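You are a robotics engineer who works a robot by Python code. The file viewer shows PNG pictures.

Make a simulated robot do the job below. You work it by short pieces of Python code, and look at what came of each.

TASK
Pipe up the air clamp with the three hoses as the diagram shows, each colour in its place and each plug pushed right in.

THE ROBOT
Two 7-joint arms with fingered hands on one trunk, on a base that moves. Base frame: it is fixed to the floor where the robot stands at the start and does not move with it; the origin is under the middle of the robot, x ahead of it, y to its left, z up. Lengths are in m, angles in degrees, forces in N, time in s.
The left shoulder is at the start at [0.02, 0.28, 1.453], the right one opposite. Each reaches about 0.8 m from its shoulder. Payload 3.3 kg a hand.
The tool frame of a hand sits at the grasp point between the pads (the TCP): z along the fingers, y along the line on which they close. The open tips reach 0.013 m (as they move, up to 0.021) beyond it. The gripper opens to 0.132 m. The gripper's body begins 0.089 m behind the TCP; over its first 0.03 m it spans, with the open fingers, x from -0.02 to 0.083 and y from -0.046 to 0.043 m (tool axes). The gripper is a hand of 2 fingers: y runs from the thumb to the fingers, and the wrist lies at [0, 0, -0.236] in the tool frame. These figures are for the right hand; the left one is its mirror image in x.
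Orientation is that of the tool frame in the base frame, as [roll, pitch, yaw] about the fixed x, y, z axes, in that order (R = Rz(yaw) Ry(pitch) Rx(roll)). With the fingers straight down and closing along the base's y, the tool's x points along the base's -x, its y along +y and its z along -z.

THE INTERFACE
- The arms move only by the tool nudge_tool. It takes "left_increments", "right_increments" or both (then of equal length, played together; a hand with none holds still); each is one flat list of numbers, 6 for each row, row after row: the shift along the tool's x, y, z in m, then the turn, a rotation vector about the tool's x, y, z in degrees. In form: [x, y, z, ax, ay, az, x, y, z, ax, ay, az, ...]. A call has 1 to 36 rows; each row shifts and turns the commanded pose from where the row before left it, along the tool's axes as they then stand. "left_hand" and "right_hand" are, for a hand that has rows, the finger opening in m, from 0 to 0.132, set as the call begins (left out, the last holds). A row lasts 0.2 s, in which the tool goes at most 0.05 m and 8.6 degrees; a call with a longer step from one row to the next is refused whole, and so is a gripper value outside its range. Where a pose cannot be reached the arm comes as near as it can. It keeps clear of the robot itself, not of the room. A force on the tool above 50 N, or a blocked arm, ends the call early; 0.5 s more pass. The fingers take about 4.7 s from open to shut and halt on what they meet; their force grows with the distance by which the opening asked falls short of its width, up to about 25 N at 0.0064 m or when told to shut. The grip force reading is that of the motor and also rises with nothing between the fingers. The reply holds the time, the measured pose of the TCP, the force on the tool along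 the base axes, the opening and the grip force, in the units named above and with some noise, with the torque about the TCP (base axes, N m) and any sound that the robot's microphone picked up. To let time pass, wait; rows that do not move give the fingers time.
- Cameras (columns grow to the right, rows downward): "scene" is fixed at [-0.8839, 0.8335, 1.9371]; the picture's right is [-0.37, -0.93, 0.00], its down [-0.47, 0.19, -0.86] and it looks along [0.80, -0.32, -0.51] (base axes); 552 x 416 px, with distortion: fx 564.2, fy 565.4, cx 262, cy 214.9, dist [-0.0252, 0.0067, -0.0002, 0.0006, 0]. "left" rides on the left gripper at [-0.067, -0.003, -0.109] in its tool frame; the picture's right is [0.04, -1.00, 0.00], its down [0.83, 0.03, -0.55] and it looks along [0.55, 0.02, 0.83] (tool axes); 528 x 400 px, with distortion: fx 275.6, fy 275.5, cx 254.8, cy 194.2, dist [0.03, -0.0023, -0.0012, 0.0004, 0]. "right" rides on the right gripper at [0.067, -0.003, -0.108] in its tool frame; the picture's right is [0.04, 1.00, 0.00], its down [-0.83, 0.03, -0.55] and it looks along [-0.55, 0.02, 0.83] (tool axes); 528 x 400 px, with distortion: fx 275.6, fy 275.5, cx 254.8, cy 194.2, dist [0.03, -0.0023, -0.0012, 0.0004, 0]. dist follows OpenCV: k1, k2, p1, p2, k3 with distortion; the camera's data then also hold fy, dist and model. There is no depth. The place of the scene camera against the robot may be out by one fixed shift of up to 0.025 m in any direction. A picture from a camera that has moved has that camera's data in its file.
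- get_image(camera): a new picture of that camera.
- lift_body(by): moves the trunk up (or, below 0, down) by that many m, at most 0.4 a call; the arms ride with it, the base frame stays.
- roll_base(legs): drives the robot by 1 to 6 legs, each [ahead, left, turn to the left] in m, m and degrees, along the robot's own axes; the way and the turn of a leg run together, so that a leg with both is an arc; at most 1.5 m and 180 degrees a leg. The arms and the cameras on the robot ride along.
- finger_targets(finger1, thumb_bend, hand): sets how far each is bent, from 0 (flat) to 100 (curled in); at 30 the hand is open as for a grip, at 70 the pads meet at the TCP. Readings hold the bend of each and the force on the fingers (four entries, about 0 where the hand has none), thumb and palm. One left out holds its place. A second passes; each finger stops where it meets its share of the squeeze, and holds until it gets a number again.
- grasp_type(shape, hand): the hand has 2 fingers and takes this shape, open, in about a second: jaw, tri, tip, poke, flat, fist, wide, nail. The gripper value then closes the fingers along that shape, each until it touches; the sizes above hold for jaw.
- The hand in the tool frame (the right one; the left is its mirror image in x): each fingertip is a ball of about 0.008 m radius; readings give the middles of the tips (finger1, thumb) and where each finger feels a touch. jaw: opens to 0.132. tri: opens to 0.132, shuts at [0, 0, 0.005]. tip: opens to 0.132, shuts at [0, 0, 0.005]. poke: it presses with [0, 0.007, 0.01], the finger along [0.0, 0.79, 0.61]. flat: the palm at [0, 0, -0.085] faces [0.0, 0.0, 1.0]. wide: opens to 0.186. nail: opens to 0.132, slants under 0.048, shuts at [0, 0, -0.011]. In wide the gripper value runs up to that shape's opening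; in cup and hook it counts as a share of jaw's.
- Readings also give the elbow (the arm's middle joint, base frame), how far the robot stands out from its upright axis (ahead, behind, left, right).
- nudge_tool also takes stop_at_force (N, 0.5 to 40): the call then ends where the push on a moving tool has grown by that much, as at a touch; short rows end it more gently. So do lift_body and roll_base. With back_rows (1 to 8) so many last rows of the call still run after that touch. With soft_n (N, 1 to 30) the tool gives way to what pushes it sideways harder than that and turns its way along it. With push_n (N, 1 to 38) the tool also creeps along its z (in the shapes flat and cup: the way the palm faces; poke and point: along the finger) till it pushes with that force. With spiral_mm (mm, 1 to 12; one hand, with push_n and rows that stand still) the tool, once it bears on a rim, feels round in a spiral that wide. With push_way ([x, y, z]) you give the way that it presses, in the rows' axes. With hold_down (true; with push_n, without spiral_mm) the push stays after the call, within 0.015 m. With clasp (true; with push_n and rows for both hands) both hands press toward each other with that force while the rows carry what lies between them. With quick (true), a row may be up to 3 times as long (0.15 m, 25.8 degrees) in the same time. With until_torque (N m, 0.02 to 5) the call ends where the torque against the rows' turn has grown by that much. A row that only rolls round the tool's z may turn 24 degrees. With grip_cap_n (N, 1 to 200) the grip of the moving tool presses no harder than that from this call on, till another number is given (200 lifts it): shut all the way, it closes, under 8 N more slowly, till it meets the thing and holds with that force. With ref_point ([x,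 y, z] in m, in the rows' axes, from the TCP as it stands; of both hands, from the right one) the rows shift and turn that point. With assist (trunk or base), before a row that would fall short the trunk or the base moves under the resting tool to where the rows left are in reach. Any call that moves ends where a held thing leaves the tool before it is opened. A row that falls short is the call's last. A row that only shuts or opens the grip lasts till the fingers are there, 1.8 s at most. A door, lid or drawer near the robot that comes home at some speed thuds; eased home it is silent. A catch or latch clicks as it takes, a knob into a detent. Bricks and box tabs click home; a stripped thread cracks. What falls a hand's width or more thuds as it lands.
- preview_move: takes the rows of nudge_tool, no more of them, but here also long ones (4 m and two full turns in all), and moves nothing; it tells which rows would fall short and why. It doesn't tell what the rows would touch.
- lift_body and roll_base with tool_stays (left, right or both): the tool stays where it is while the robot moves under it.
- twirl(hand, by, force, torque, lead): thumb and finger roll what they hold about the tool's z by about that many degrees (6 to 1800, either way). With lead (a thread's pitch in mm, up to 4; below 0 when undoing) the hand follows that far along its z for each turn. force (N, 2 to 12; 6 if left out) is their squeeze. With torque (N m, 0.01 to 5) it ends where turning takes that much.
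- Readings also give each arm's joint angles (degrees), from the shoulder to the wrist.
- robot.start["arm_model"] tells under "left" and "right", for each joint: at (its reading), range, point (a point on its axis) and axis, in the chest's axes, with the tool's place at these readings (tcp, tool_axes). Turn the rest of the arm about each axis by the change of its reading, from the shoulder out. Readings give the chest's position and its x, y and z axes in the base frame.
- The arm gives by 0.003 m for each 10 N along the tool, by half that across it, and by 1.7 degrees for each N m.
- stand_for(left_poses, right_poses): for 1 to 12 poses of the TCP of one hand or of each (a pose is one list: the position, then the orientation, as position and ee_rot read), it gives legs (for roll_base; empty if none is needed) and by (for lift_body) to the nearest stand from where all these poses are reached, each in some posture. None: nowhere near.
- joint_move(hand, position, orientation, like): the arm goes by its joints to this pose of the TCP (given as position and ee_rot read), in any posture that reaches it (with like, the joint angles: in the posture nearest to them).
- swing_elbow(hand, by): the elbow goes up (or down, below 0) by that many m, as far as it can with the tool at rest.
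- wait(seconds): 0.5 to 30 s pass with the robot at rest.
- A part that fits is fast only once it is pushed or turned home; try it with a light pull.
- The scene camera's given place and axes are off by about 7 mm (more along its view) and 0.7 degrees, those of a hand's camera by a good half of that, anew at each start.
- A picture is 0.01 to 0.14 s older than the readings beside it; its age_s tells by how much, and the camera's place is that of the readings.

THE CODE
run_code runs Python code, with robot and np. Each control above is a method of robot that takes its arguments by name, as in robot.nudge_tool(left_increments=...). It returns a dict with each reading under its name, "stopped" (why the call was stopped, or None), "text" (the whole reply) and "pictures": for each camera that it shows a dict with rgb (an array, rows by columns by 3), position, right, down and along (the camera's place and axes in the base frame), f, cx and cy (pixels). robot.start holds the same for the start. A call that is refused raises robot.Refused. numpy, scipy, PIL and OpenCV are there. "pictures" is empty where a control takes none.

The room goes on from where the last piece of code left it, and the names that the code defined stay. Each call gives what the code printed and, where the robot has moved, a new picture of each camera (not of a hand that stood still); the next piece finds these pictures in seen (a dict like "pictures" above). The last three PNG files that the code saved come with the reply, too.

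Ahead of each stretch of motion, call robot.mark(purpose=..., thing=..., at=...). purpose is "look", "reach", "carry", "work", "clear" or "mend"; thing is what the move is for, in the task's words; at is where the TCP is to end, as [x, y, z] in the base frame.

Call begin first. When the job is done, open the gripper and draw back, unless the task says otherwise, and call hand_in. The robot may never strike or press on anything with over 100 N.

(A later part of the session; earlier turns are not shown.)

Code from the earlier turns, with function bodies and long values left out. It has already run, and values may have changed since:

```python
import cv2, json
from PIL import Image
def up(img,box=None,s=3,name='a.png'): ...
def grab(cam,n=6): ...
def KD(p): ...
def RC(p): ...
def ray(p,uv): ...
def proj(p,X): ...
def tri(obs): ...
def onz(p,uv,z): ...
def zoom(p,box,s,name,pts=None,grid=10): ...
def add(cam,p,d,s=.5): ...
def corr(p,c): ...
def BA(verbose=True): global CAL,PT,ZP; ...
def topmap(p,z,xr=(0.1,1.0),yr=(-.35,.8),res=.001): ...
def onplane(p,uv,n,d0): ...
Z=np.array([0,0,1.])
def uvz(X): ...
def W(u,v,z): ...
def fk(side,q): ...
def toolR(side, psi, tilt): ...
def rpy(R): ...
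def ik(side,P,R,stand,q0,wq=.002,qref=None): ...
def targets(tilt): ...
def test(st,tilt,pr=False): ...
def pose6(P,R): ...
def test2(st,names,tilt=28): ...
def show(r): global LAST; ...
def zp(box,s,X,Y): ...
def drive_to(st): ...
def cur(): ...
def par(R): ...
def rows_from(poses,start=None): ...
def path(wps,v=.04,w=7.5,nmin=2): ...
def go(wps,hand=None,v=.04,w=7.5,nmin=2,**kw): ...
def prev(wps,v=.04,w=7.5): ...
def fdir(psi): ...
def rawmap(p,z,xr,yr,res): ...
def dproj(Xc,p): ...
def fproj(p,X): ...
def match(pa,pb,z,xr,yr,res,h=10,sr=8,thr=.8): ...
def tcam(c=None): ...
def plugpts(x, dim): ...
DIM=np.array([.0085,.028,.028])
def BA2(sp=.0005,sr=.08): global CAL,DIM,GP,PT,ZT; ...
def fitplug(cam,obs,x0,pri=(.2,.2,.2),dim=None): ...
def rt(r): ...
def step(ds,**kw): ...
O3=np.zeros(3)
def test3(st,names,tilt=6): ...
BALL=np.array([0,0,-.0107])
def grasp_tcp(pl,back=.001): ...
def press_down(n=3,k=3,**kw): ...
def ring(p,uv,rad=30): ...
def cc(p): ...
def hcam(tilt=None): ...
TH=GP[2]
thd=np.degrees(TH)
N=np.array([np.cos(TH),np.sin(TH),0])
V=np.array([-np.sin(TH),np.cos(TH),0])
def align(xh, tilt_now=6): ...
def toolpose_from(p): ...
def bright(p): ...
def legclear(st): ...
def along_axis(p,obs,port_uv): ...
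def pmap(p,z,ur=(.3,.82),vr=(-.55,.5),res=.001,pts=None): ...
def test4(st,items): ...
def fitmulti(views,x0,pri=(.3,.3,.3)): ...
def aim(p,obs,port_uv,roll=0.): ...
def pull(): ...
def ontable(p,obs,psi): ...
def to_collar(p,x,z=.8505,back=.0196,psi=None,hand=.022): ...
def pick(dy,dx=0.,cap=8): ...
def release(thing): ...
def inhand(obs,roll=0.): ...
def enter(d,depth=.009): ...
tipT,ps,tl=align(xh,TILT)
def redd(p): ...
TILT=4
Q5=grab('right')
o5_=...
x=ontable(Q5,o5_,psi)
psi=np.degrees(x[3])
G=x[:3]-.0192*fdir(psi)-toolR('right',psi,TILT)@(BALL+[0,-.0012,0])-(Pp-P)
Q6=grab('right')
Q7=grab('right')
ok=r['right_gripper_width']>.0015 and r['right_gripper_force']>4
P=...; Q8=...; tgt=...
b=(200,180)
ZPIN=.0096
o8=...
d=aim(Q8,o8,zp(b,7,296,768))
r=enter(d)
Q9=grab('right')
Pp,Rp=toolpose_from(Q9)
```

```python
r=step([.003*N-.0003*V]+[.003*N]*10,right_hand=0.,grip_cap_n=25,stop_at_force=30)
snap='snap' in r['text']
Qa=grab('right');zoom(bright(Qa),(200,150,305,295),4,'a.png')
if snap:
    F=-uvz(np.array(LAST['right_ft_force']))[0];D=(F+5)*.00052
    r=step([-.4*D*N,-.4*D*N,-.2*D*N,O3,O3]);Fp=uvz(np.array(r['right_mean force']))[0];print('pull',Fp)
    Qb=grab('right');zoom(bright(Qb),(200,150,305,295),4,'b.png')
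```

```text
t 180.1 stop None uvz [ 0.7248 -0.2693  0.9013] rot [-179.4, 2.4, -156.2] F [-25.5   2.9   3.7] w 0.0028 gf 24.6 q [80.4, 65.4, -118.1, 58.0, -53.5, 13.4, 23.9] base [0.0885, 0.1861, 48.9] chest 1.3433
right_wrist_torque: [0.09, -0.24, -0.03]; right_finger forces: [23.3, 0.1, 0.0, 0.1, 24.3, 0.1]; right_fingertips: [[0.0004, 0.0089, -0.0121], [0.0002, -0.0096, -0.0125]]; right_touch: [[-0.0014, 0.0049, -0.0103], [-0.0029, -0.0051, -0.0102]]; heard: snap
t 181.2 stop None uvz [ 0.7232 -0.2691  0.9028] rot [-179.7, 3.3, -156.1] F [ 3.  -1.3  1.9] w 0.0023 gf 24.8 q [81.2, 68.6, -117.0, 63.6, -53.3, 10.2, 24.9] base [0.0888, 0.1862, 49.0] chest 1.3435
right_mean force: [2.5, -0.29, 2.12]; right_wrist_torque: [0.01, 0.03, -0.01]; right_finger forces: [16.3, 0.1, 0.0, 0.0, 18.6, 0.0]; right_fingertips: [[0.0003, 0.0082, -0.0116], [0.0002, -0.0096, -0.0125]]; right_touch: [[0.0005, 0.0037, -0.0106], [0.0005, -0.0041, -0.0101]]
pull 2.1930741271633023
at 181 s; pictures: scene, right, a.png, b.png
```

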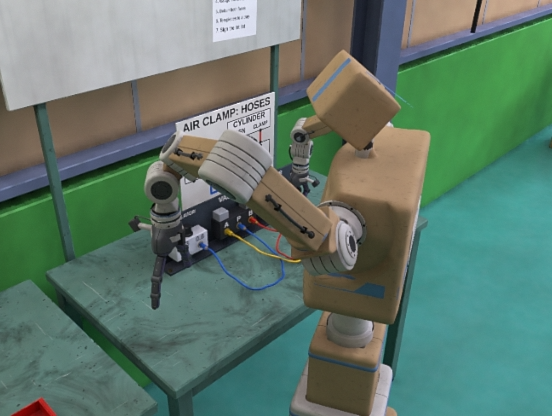

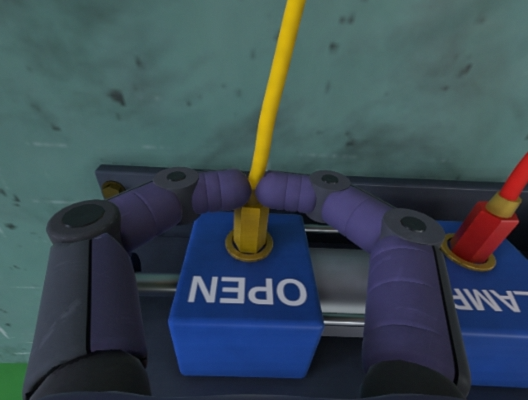

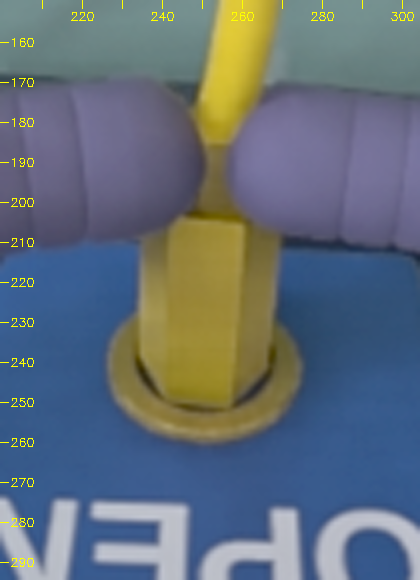

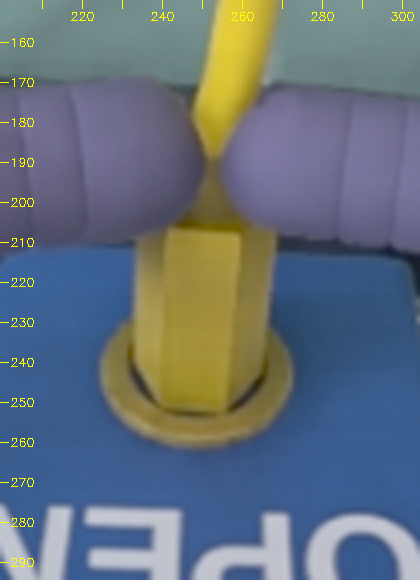

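```python
E=W(.58,-.09,1.05)
robot.mark(purpose='clear',thing='second yellow hose plug',at=[float(a) for a in E])
step([.001*N,O3,O3,.004*Z,.012*Z-.002*N,.02*Z-.006*N],right_hand=.026)
Qc=grab('right')
wp=[(W(.67,-.24,1.0),thd,9),(E,thd,15)]
pv=robot.preview_move(right_increments=path(wp,.025,6))['text'];print(pv)
if 'every row' in pv:
    r=go(wp,v=.025,w=6,hand=.132);Qd=grab('right')
    Image.fromarray(cv2.resize(bright(Qd)[::-1,::-1].copy(),None,fx=2.5,fy=2.5,interpolation=cv2.INTER_CUBIC)).save('a.png')
zoom(bright(Qc),(200,130,480,270),4,'b.png')
```

```text
t 182.9 stop None uvz [ 0.7133 -0.2676  0.9382] rot [-179.6, 3.2, -156.1] F [-0.  -1.4 -0.5] w 0.0267 gf 0.1 q [87.8, 73.4, -115.0, 70.9, -61.0, 6.3, 24.8] base [0.0886, 0.1862, 49.0] chest 1.3438
right_wrist_torque: [0.0, 0.0, 0.02]; right_finger forces: [0.0, 0.1, 0.1, 0.0, 0.0, 0.0]; right_fingertips: [[0.0002, 0.0215, -0.0109], [0.0006, -0.0223, -0.0111]]
every row is in reach
right fingertips at the last pose, as now bent (base frame): [[0.56, 0.159, 1.061], [0.576, 0.119, 1.061]]
t 186.0 stop None uvz [ 0.5814 -0.0917  1.051 ] rot [179.8, 14.9, -157.5] F [-0.5  1.1 -0.2] w 0.132 gf 0.1 q [133.2, 62.9, -144.0, 144.2, -69.1, -15.3, 98.9] base [0.0886, 0.1862, 48.9] chest 1.3435
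at 186 s; pictures: scene, right, a.png, b.png
```

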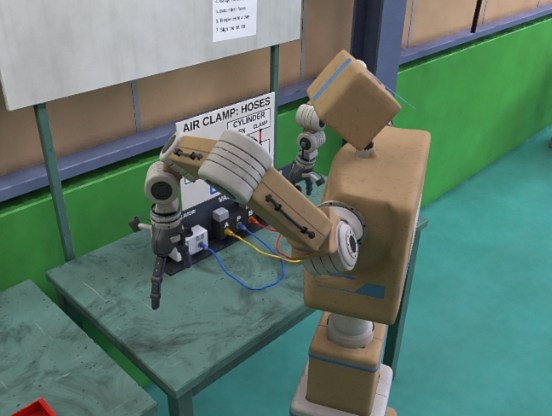

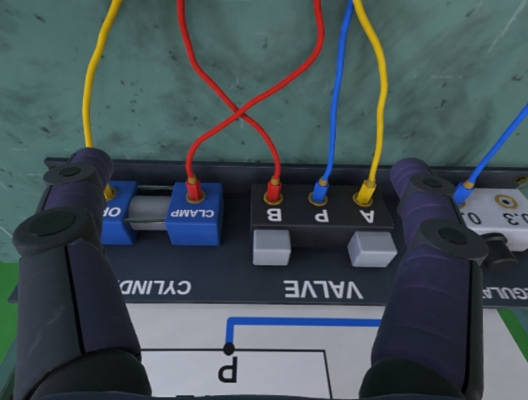

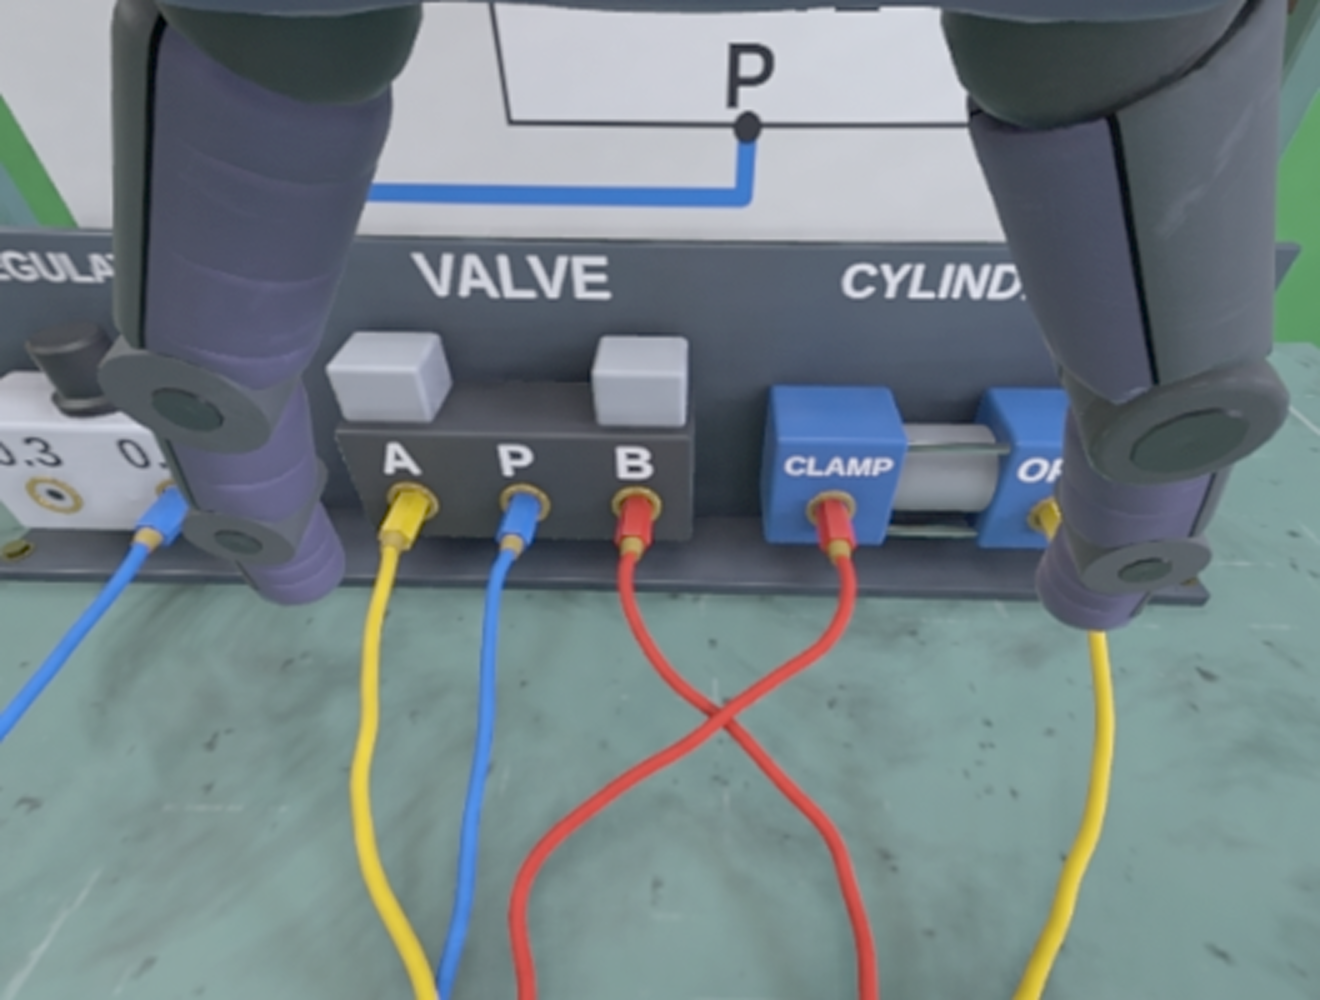

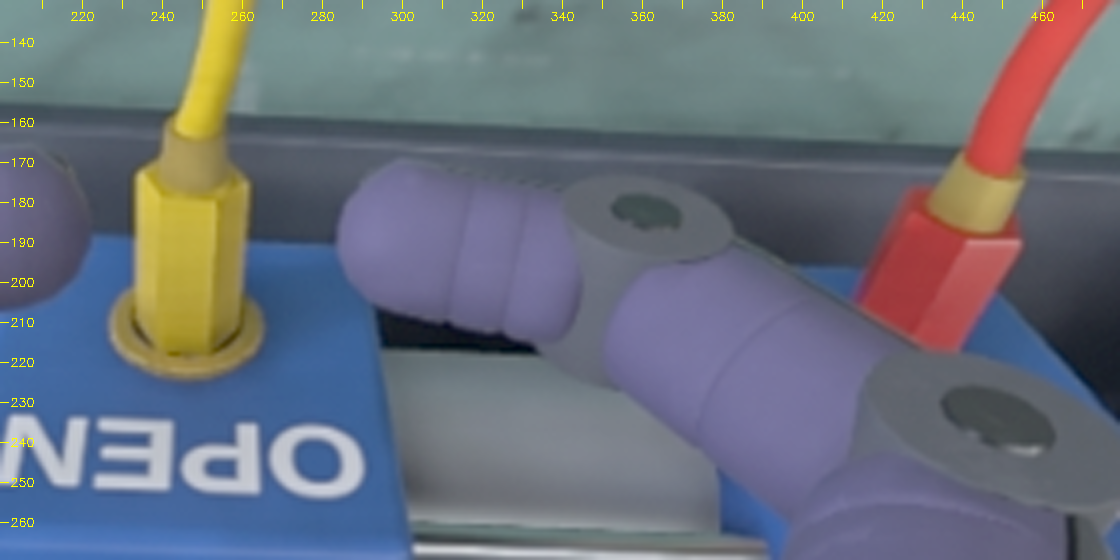

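```python
pts=np.array([X for n in ['06','A','P','B','CL','OP'] for k,X in plugpts(np.r_[PT[n]-DIM[1]/2*N,TH,0,0],DIM).items() if k in('r0','r1','r2','r3','f1','f2')])
zoom(bright(Qd),(170,160,390,220),6,'a.png',fproj(cc(Qd),pts),grid=0)
zoom(bright(Qd),(430,160,528,230),8,'b.png',fproj(cc(Qd),pts),grid=0)
zoom(grab('scene'),(160,85,330,300),5,'c.png',grid=0)
```

```text
at 186 s; pictures: a.png, b.png, c.png
```

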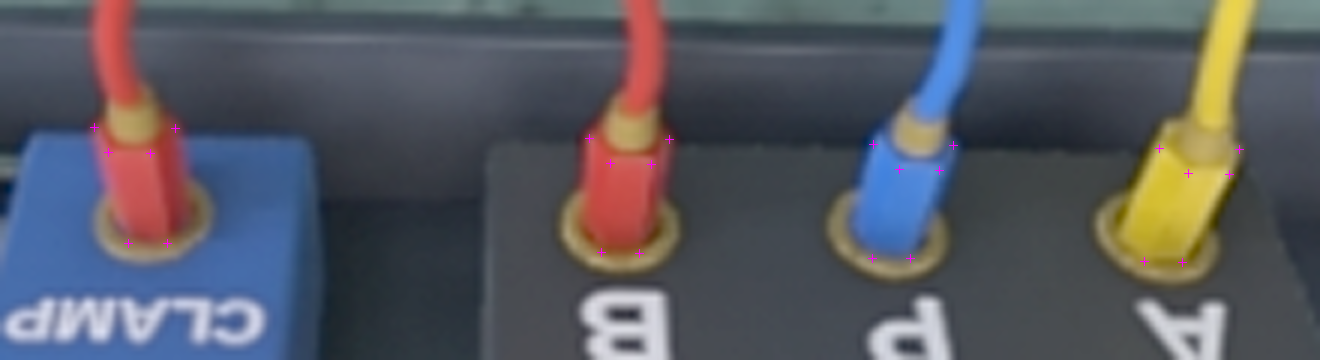

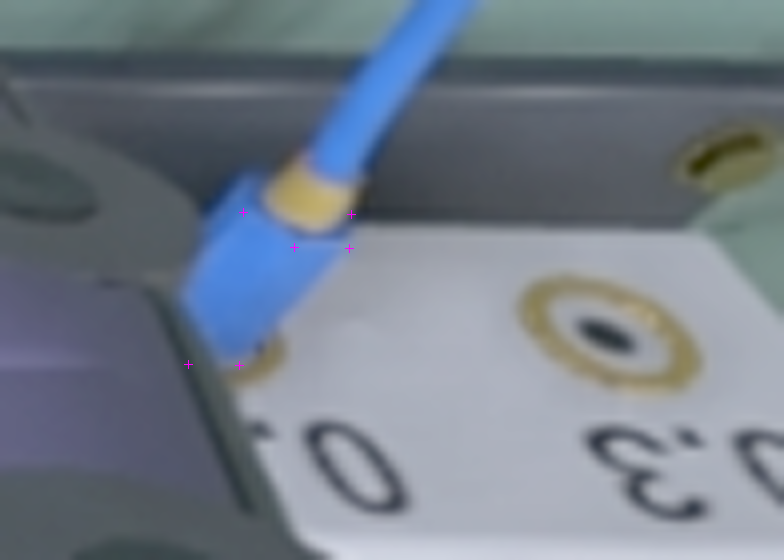

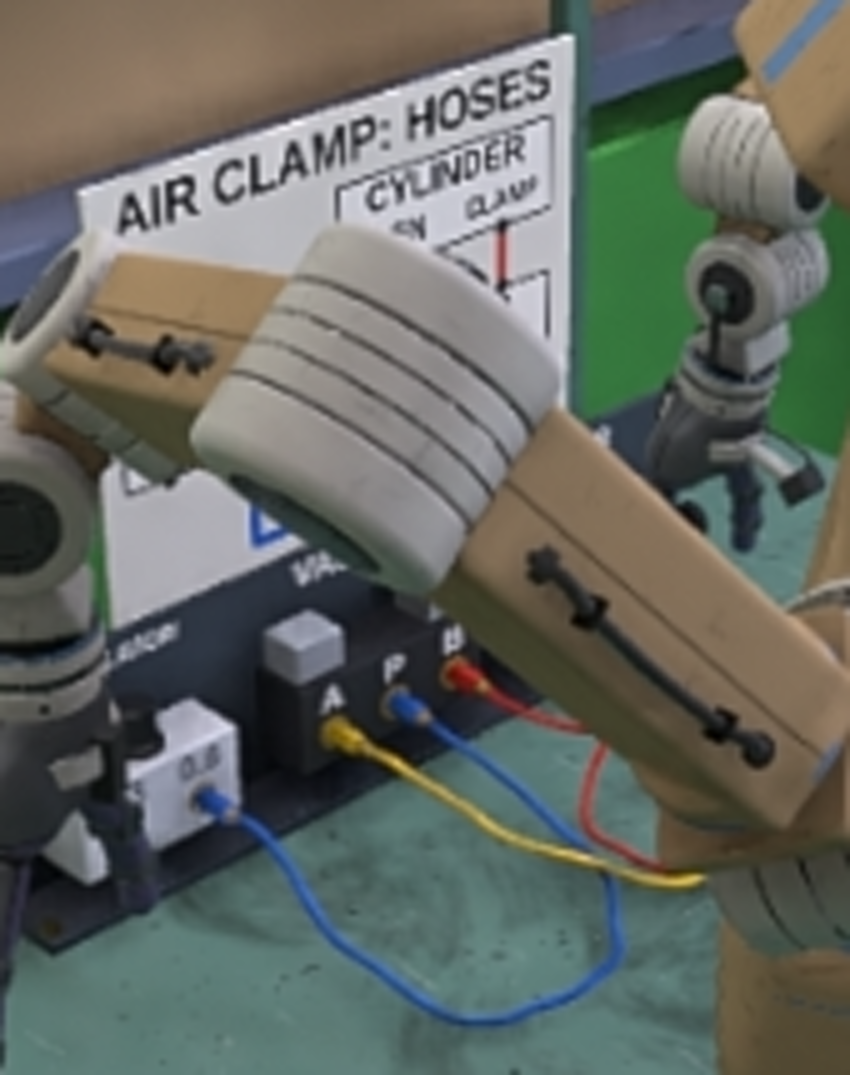

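Request:
hand_in()

```text
Handed in.
```

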